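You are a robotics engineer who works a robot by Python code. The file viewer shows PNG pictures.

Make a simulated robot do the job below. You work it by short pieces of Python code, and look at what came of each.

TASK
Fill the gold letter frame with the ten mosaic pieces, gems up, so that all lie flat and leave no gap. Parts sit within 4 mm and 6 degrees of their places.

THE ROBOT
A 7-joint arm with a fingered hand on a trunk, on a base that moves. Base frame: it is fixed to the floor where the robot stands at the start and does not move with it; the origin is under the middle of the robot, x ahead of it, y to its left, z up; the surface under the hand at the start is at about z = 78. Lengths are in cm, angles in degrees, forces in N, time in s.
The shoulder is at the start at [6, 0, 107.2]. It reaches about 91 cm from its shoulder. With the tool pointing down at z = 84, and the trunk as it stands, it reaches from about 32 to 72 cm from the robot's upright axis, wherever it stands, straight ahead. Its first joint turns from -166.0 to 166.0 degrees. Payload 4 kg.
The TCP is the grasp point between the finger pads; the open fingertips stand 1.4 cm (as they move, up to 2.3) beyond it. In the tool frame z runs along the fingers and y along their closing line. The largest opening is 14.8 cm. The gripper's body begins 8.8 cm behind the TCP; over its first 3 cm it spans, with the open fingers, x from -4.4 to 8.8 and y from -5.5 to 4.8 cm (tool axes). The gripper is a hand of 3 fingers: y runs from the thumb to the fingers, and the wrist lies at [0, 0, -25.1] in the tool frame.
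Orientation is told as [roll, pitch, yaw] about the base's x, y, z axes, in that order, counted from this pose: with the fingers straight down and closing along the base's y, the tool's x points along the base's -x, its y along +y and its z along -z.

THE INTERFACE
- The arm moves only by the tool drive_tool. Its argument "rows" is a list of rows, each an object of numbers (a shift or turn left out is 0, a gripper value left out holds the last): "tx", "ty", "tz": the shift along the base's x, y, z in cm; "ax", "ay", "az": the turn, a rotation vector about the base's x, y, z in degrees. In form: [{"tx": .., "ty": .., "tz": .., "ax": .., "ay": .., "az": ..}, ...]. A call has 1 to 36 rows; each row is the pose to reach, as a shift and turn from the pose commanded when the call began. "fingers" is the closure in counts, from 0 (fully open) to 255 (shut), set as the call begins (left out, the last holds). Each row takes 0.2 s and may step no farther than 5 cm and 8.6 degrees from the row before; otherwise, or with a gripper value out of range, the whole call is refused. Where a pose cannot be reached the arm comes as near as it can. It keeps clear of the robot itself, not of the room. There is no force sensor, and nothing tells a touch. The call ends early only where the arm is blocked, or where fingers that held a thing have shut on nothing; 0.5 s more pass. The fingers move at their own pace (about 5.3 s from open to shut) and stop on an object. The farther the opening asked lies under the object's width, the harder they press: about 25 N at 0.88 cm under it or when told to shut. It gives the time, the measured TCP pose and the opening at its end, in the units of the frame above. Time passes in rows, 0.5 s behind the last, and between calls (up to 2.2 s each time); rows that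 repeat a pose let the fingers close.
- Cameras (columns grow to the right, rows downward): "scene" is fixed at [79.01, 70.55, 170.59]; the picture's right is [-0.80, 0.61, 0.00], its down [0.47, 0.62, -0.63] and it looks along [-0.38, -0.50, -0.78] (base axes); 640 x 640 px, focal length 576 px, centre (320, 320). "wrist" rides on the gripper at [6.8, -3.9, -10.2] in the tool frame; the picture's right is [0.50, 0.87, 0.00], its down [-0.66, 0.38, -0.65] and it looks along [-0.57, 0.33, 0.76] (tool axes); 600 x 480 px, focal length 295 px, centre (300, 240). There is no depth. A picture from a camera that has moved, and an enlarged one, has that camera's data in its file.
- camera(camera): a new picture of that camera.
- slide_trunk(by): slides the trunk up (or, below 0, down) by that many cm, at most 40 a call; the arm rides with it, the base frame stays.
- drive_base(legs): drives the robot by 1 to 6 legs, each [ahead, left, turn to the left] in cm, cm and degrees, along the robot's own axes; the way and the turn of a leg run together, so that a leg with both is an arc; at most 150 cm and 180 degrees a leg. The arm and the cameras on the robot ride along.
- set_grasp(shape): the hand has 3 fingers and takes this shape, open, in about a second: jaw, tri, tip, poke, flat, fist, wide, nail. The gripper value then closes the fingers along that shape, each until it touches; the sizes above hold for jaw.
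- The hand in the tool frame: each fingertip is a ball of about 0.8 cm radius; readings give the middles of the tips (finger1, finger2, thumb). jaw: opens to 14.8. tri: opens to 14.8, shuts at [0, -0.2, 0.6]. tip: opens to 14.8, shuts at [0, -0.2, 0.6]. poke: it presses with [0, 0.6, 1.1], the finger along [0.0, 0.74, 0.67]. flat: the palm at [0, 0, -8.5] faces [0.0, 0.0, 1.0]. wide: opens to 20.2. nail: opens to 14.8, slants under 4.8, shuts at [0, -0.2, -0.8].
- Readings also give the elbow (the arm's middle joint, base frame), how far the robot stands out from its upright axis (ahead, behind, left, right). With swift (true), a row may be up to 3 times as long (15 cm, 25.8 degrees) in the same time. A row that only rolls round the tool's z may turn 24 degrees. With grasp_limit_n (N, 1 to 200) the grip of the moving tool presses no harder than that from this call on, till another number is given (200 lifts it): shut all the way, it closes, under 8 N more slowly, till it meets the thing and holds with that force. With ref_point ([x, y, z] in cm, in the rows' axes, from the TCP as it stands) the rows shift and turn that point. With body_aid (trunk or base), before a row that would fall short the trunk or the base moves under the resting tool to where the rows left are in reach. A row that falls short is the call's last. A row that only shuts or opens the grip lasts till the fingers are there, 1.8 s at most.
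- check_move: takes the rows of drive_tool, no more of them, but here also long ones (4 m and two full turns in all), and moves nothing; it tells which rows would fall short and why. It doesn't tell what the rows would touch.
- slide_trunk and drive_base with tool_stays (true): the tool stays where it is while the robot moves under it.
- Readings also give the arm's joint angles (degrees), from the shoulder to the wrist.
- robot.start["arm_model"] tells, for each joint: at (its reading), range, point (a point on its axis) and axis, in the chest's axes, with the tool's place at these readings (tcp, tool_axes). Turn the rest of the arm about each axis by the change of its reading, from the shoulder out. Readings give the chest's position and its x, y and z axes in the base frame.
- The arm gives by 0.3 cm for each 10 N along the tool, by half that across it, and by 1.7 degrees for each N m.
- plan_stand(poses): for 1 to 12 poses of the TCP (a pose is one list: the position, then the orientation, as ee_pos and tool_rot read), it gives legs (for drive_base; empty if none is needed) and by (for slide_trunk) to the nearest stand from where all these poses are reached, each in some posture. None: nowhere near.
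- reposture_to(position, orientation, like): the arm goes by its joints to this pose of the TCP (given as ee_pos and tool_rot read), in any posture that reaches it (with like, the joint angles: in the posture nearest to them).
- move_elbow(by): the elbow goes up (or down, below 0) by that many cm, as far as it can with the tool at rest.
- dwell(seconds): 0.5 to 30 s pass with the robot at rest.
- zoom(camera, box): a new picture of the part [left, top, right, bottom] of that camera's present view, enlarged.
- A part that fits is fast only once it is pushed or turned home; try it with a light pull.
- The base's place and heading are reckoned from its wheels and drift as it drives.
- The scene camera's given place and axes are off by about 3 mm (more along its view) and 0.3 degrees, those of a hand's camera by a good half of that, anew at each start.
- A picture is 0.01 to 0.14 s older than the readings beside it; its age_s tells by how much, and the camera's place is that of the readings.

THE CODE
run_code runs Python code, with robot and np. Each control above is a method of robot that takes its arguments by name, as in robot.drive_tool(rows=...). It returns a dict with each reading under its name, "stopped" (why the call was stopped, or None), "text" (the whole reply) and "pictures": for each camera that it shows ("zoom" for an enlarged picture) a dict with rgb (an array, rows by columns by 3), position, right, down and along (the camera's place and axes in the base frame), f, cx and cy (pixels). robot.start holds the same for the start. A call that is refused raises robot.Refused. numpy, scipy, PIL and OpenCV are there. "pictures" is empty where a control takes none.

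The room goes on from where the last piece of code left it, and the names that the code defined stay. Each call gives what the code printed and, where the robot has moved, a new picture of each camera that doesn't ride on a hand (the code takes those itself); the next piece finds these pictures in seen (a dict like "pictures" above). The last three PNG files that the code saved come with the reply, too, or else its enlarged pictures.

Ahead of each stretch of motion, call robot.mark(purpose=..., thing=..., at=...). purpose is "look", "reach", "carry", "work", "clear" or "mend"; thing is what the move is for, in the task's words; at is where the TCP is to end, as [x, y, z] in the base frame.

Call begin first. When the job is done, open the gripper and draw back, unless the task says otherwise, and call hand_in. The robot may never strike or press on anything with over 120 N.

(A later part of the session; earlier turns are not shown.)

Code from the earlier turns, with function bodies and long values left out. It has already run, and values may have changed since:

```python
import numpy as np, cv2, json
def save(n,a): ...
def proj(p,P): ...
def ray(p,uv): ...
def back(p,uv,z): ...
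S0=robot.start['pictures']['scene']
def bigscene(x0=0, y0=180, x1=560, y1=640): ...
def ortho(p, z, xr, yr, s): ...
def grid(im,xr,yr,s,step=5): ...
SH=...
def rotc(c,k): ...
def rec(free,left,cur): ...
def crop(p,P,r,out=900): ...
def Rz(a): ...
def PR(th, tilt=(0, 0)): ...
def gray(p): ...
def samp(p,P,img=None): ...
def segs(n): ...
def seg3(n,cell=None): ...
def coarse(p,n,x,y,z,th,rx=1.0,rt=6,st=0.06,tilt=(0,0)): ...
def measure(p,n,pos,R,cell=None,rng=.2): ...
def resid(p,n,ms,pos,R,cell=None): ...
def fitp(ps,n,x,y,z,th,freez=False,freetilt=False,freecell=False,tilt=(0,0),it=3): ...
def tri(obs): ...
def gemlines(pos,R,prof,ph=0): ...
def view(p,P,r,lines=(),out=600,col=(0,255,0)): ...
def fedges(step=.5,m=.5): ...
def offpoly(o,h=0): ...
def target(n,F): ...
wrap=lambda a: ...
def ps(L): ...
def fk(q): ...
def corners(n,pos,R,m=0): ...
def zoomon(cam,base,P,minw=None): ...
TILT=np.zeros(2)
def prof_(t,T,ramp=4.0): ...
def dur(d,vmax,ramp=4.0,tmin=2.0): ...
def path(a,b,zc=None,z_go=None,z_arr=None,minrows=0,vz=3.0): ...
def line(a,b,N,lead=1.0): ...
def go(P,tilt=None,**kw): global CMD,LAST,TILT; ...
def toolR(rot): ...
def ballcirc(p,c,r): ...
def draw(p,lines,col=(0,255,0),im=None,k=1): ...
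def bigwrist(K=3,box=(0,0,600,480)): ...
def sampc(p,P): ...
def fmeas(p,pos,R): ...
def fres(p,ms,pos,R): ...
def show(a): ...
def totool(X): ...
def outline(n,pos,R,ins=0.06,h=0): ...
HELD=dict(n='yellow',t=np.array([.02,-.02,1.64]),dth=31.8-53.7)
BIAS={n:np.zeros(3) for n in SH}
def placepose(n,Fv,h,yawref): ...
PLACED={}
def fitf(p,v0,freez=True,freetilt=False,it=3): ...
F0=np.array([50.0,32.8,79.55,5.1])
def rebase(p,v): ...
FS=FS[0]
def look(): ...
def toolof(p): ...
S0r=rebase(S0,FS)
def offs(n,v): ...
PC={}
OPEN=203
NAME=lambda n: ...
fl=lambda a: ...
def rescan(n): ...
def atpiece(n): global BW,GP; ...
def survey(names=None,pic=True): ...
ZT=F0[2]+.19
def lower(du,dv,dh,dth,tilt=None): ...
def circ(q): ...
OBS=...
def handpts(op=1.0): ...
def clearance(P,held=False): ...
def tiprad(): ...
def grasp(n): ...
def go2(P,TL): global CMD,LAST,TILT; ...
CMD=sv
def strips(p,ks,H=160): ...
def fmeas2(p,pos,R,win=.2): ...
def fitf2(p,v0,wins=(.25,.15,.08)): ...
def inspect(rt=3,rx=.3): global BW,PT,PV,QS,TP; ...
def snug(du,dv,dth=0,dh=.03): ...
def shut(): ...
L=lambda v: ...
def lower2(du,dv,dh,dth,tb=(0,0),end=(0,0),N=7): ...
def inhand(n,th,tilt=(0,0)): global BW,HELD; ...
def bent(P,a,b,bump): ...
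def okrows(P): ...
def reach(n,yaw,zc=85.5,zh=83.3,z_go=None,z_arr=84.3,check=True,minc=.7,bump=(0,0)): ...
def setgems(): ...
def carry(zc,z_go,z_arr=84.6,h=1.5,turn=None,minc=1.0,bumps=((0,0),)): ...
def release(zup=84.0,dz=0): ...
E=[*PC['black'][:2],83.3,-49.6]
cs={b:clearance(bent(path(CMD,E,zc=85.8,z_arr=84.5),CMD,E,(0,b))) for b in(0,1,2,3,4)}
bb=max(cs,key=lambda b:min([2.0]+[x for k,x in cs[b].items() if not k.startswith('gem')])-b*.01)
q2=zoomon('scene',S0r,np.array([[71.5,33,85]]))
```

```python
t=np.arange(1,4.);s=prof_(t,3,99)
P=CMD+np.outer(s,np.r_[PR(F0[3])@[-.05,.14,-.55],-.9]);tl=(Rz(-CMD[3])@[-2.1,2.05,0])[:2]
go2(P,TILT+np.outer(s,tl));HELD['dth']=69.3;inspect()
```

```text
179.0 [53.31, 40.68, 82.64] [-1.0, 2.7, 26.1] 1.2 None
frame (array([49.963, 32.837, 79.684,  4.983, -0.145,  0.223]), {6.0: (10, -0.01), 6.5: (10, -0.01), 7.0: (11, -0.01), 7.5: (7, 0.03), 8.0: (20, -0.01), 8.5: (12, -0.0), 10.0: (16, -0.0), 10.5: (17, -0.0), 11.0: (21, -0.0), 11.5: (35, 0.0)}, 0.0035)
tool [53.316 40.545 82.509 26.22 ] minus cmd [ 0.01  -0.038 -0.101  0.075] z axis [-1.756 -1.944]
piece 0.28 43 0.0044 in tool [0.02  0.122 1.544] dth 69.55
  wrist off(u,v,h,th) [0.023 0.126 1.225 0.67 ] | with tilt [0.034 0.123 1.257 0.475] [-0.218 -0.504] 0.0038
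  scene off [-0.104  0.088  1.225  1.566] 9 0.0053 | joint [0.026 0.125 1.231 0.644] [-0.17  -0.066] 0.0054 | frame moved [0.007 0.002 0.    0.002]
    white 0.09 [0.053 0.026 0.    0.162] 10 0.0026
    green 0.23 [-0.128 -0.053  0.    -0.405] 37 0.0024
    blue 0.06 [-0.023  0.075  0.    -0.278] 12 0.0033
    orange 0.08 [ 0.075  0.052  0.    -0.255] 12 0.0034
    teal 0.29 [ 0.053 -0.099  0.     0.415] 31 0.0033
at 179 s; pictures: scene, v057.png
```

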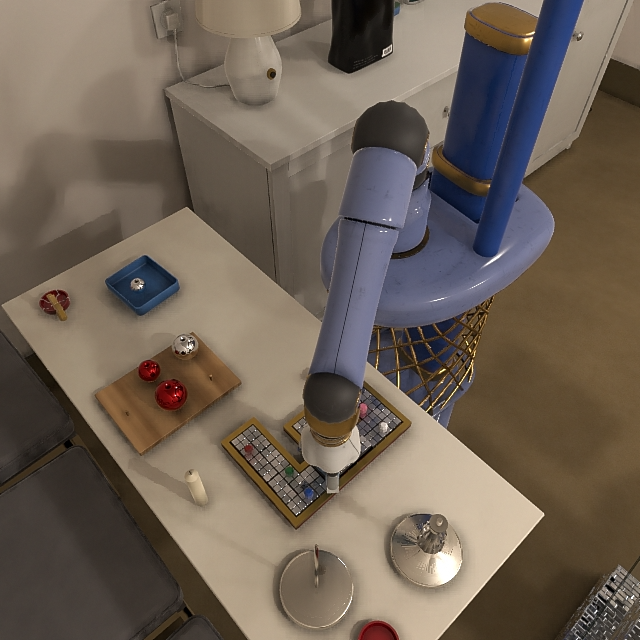

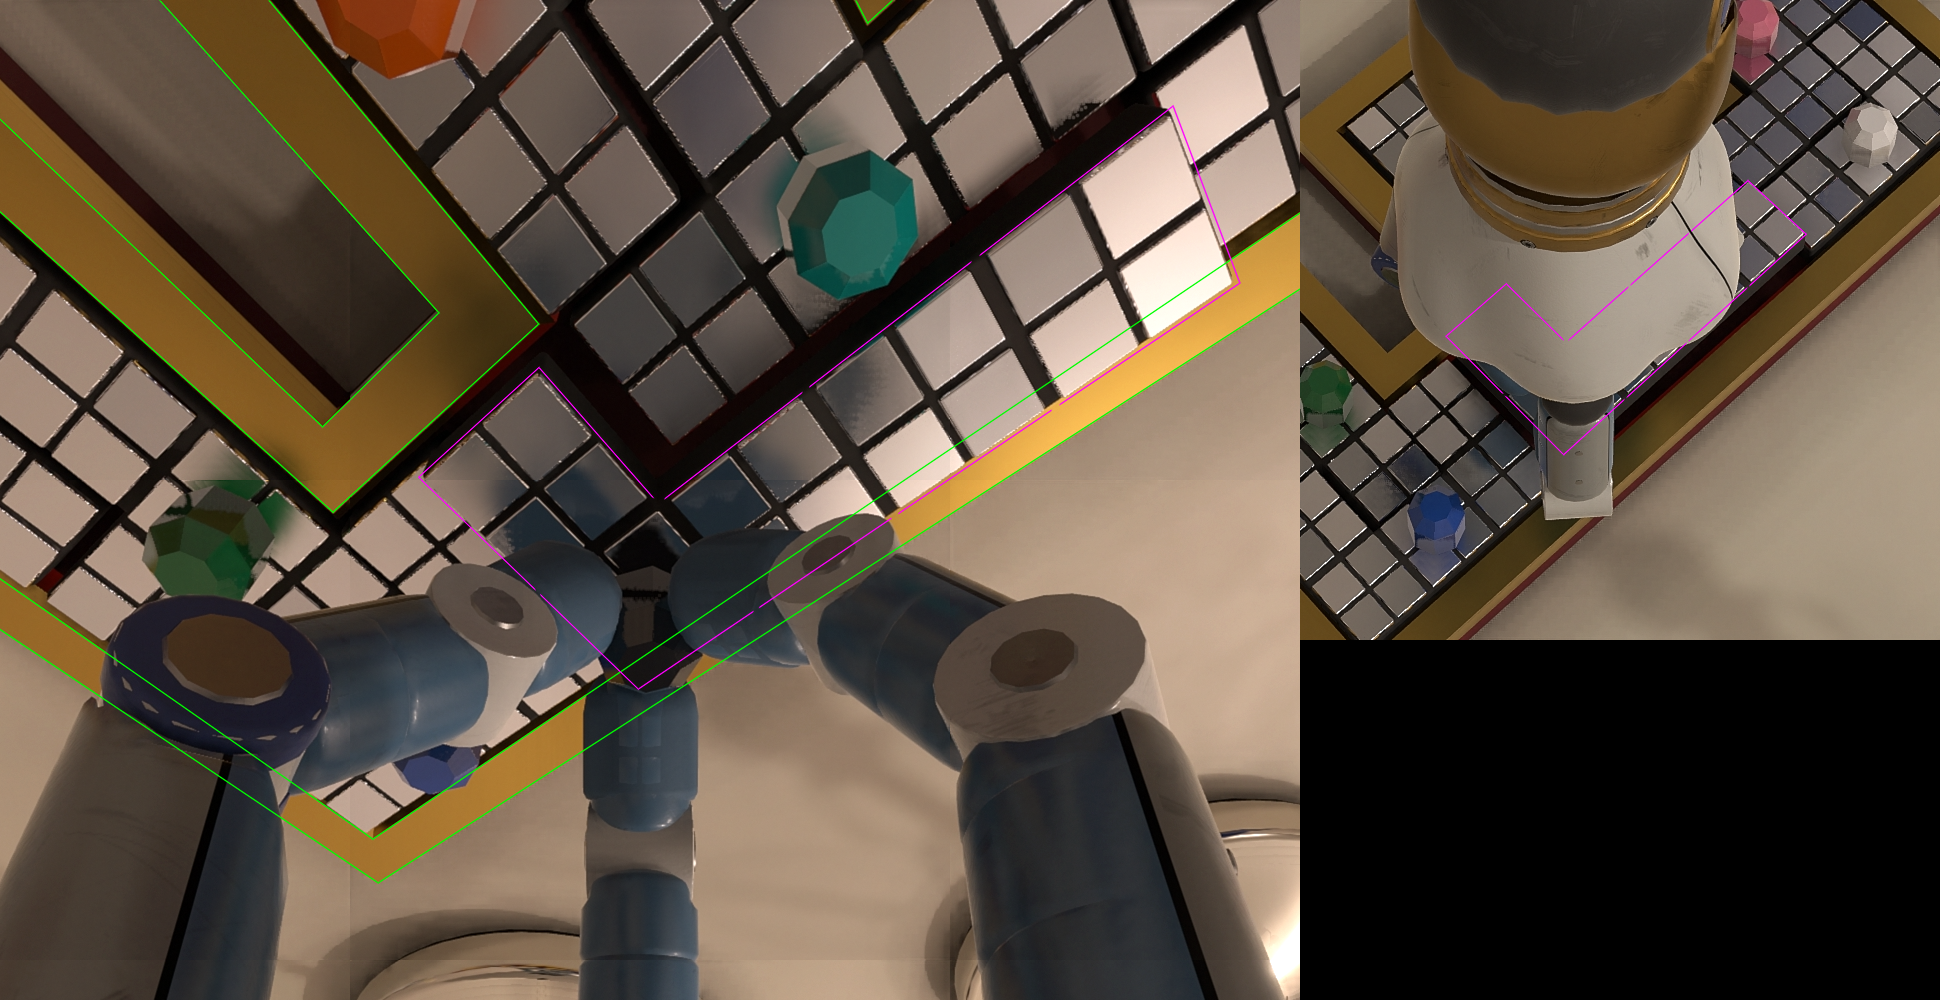

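```python
lower2(-.03,-.07,-1.40,-.35)
```

```text
180.8 [53.15, 40.69, 81.33] [-1.0, 2.5, 25.7] 1.21 None
frame (array([50.073, 32.851, 79.561,  5.079, -0.148,  0.058]), {6.0: (11, -0.0), 6.5: (10, -0.01), 7.0: (11, -0.01), 7.5: (7, 0.01), 8.0: (18, -0.01), 8.5: (8, -0.01), 10.0: (12, 0.0), 10.5: (12, -0.01), 11.0: (35, -0.0), 11.5: (36, 0.0)}, 0.0033)
tool [53.157 40.552 81.222 25.727] minus cmd [-0.077 -0.054  0.012 -0.068] z axis [-1.758 -1.837]
piece 0.28 43 0.0033 in tool [0.028 0.121 1.509] dth 69.37
  wrist off(u,v,h,th) [ 0.    -0.036 -0.026  0.   ] | with tilt [ 0.003 -0.037 -0.017 -0.038] [ 0.056 -0.111] 0.0034
  scene off [-0.154 -0.047 -0.026  1.103] 8 0.0031 | joint [-0.001 -0.036 -0.019  0.026] [0.296 0.004] 0.0051 | frame moved [0.008 0.001 0.    0.003]
    white 0.09 [0.06  0.03  0.    0.275] 10 0.0018
    green 0.22 [-0.126 -0.055  0.    -0.418] 32 0.0036
    blue 0.1 [-0.008  0.081  0.    -0.209] 18 0.005
    orange 0.08 [ 0.079  0.05   0.    -0.365] 13 0.0042
    teal 0.29 [ 0.054 -0.095  0.     0.418] 31 0.0019
at 181 s; pictures: scene, v058.png
```

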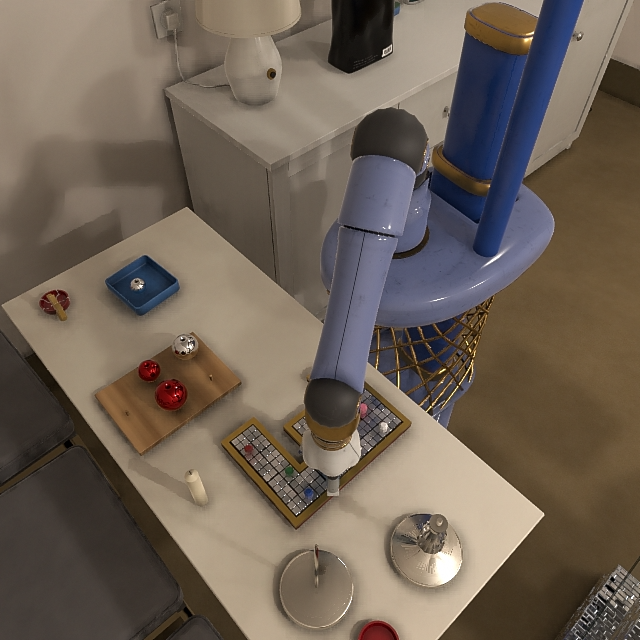

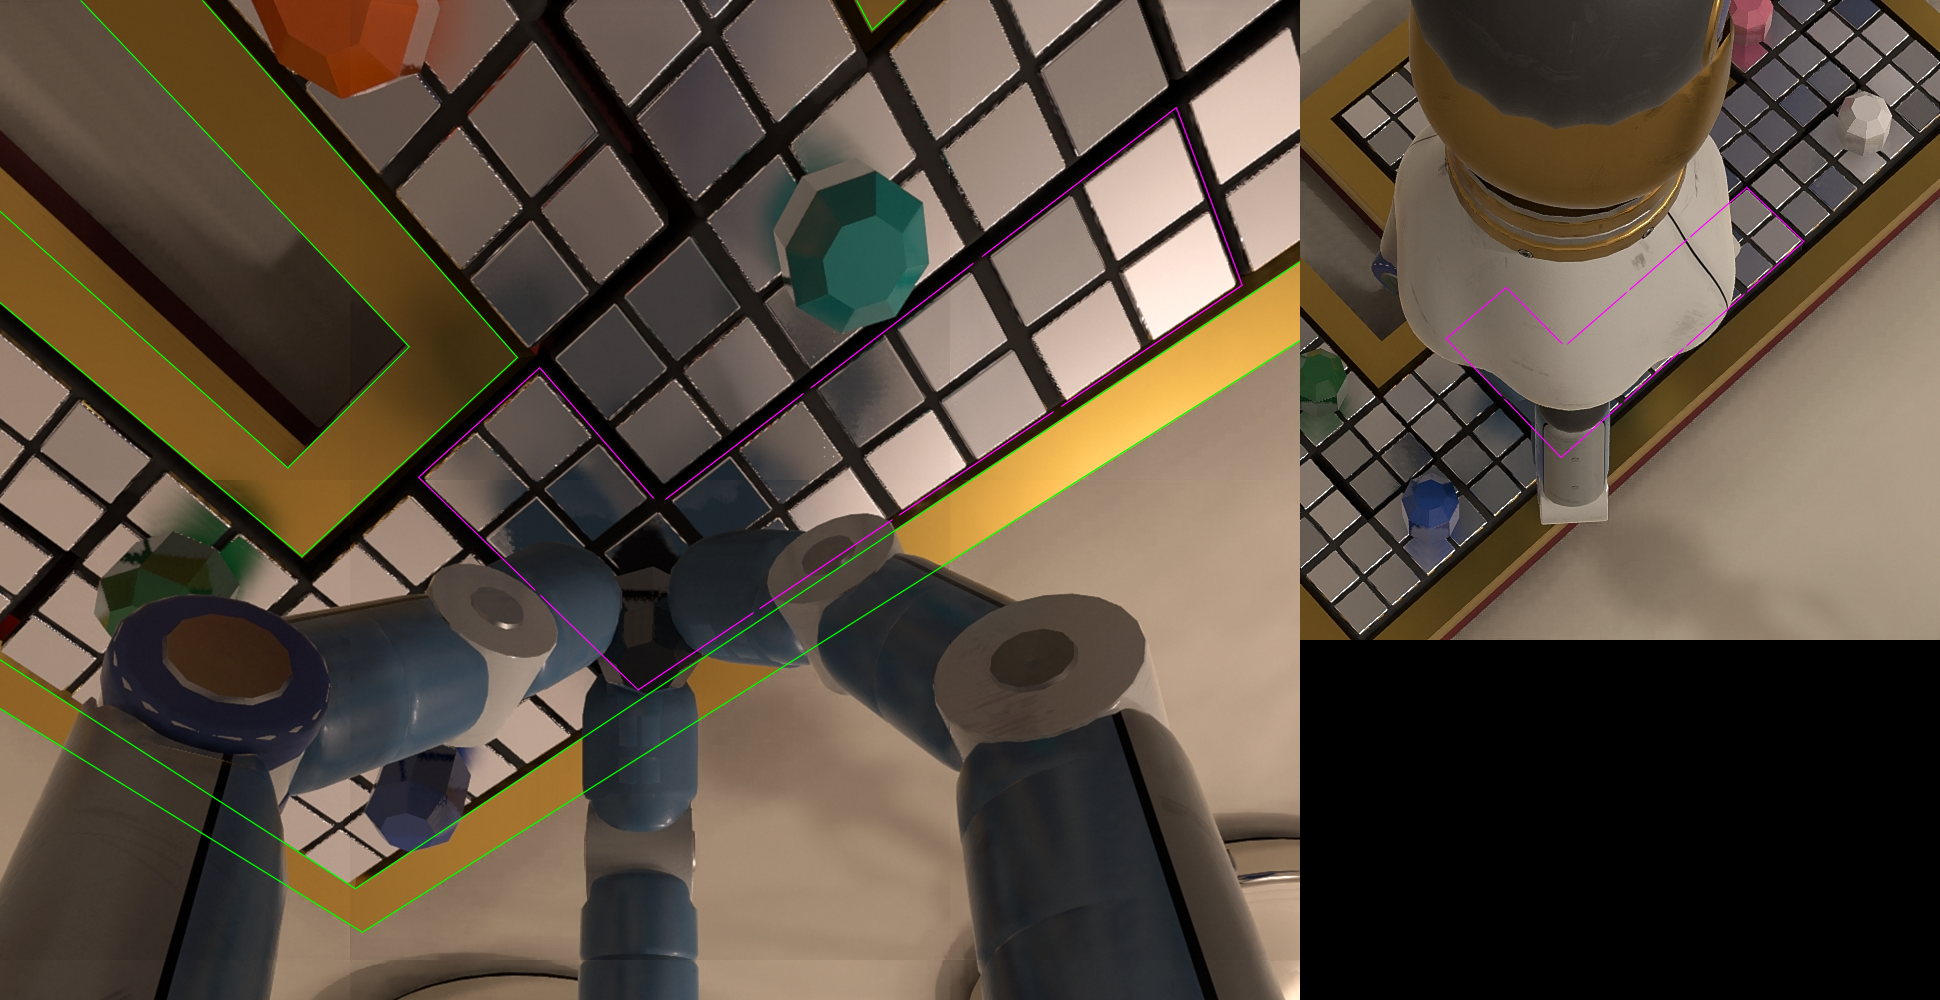

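```python
E=np.array([45,20,100,CMD[3]])
robot.mark(purpose='clear',thing=NAME('black'),at=fl(E))
go(np.array([CMD]),fingers=OPEN)
for _ in range(3):
    if tiprad().min()>1.95: break
    go(np.array([CMD]*2))
assert tiprad().min()>1.95
PLACED['black']=1
P=path(CMD,E,z_go=84.5,minrows=16,vz=2.0);okrows(P);go(P,fingers=0)
res=survey()
B=look();f=fitf2(B,F0,wins=(.3,.25,.15,.08));Bw=rebase(B,f[0]);print(f[0],f[2])
for m in SH:
    t=target(m,F0);q=rebase(zoomon('scene',S0r,corners(m,np.r_[t[:2],ZT],PR(t[2]),1)),FS);c=fitp(q,m,t[0],t[1],ZT,t[2])[0]
    nw=len(measure(Bw,m,c[:3],PR(c[3])))
    if nw>12: print(m,'two views',offs(m,fitp([Bw,q],m,*c[:4],freez=True)[0]),nw)
now=robot.camera(camera='scene')['pictures']['scene']['rgb']
show(np.hstack([S0['rgb'],now]))
```

```text
t 182.3 rows 1 cmd [53.233 40.606 81.211 25.795] ee [53.09, 40.48, 81.17] [-1.0, 2.6, 25.8] w 3.24 tips [[1.99, 1.11, 0.61], [-2.18, 1.26, 0.64], [0.02, -2.27, 0.64]] stopped None
t 188.0 rows 20 cmd [ 45.     20.    100.     25.795] ee [44.91, 19.98, 99.94] [-1.1, 2.5, 25.6] w 14.78 tips [[7.15, 4.13, 0.61], [-7.03, 4.14, 0.61], [0.03, -8.24, 0.58]] stopped None
   yellow 0.28 [ 0.008 -0.003  0.     0.171] 25 0.0032 tilt [ 0.075 -0.012]
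   purple 0.3 [0.103 0.012 0.    0.117] 36 0.0051 tilt [0.02  0.299]
   red 0.35 [-0.017 -0.05   0.    -0.196] 66 0.0042 tilt [-0.169 -0.173]
   pink 0.34 [ 0.061 -0.037  0.    -0.037] 49 0.0037 tilt [-0.04  -0.199]
   white 0.3 [0.042 0.007 0.    0.45 ] 37 0.0036 tilt [ 0.052 -0.096]
   green 0.34 [-0.136 -0.037  0.    -0.345] 51 0.0043 tilt [-0.152  0.021]
   blue 0.35 [-0.046  0.081  0.    -0.384] 51 0.0042 tilt [0.084 0.086]
   orange 0.33 [ 0.065  0.053  0.    -0.271] 54 0.0052 tilt [-0.256 -0.351]
   teal 0.33 [ 0.036 -0.103  0.     0.437] 37 0.0055 tilt [0.106 0.388]
   black 0.33 [-0.016 -0.043  0.     0.092] 49 0.0041 tilt [ 0.654 -0.073]
   frame moved [ 0.002 -0.003  0.     0.009]
[50.005 32.758 79.514  4.954 -0.178 -0.054] 0.0075
black two views [-0.011 -0.051 -0.019  0.098] 45
teal two views [ 0.044 -0.108 -0.018  0.421] 39
red two views [-0.006 -0.053 -0.02  -0.19 ] 61
white two views [ 0.047  0.001 -0.014  0.414] 39
blue two views [-0.039  0.077 -0.02  -0.389] 45
orange two views [ 0.075  0.05  -0.02  -0.262] 52
yellow two views [ 0.018 -0.009 -0.018  0.15 ] 27
green two views [-0.127 -0.04  -0.019 -0.34 ] 46
purple two views [ 0.112  0.003 -0.022  0.141] 38
pink two views [ 0.069 -0.043 -0.021 -0.025] 48
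at 188 s; pictures: scene, v059.png, v060.png
```

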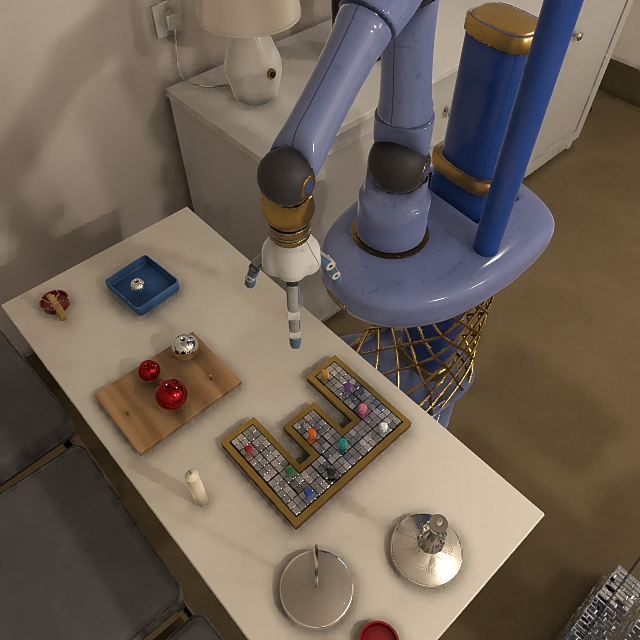

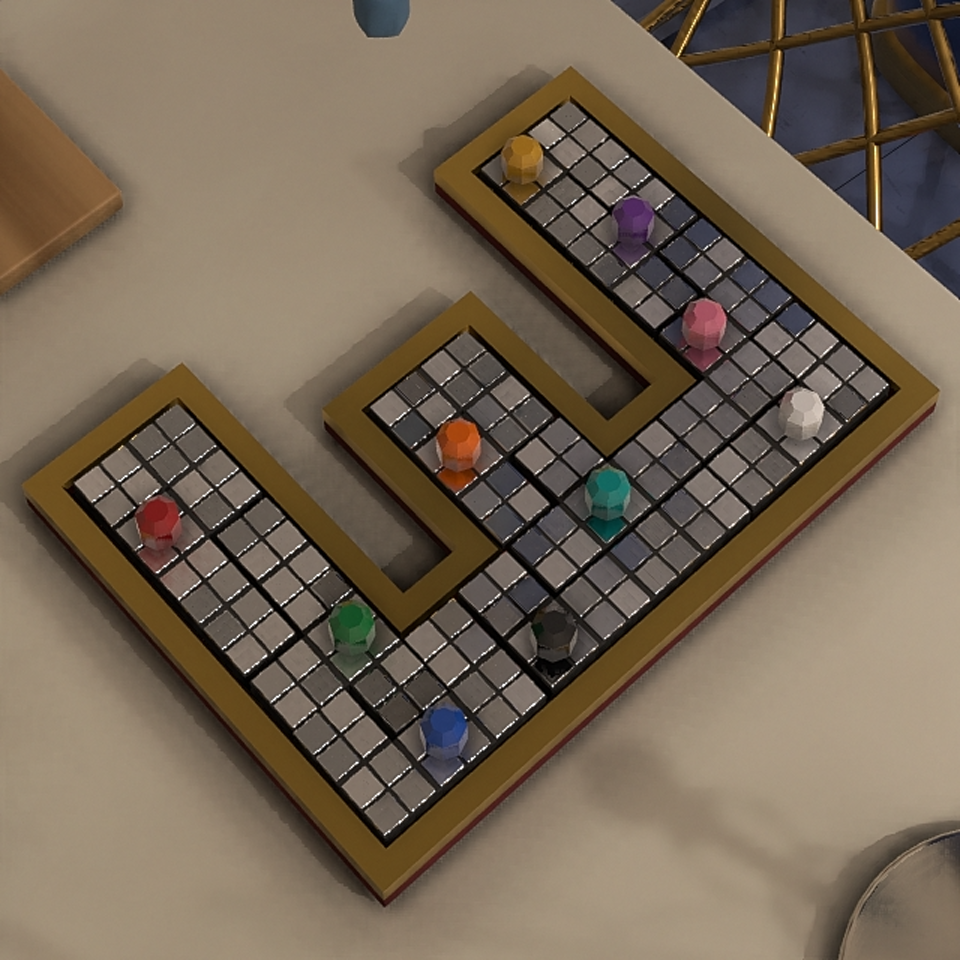

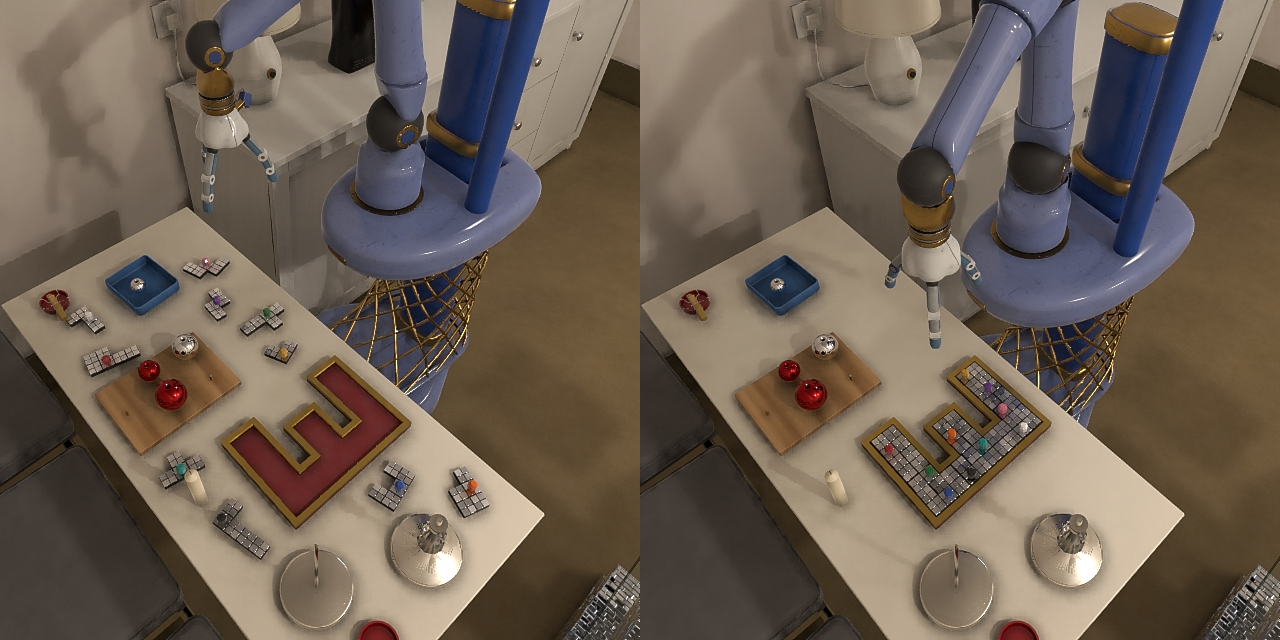

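Request:
hand_in()

```text
Handed in.
```

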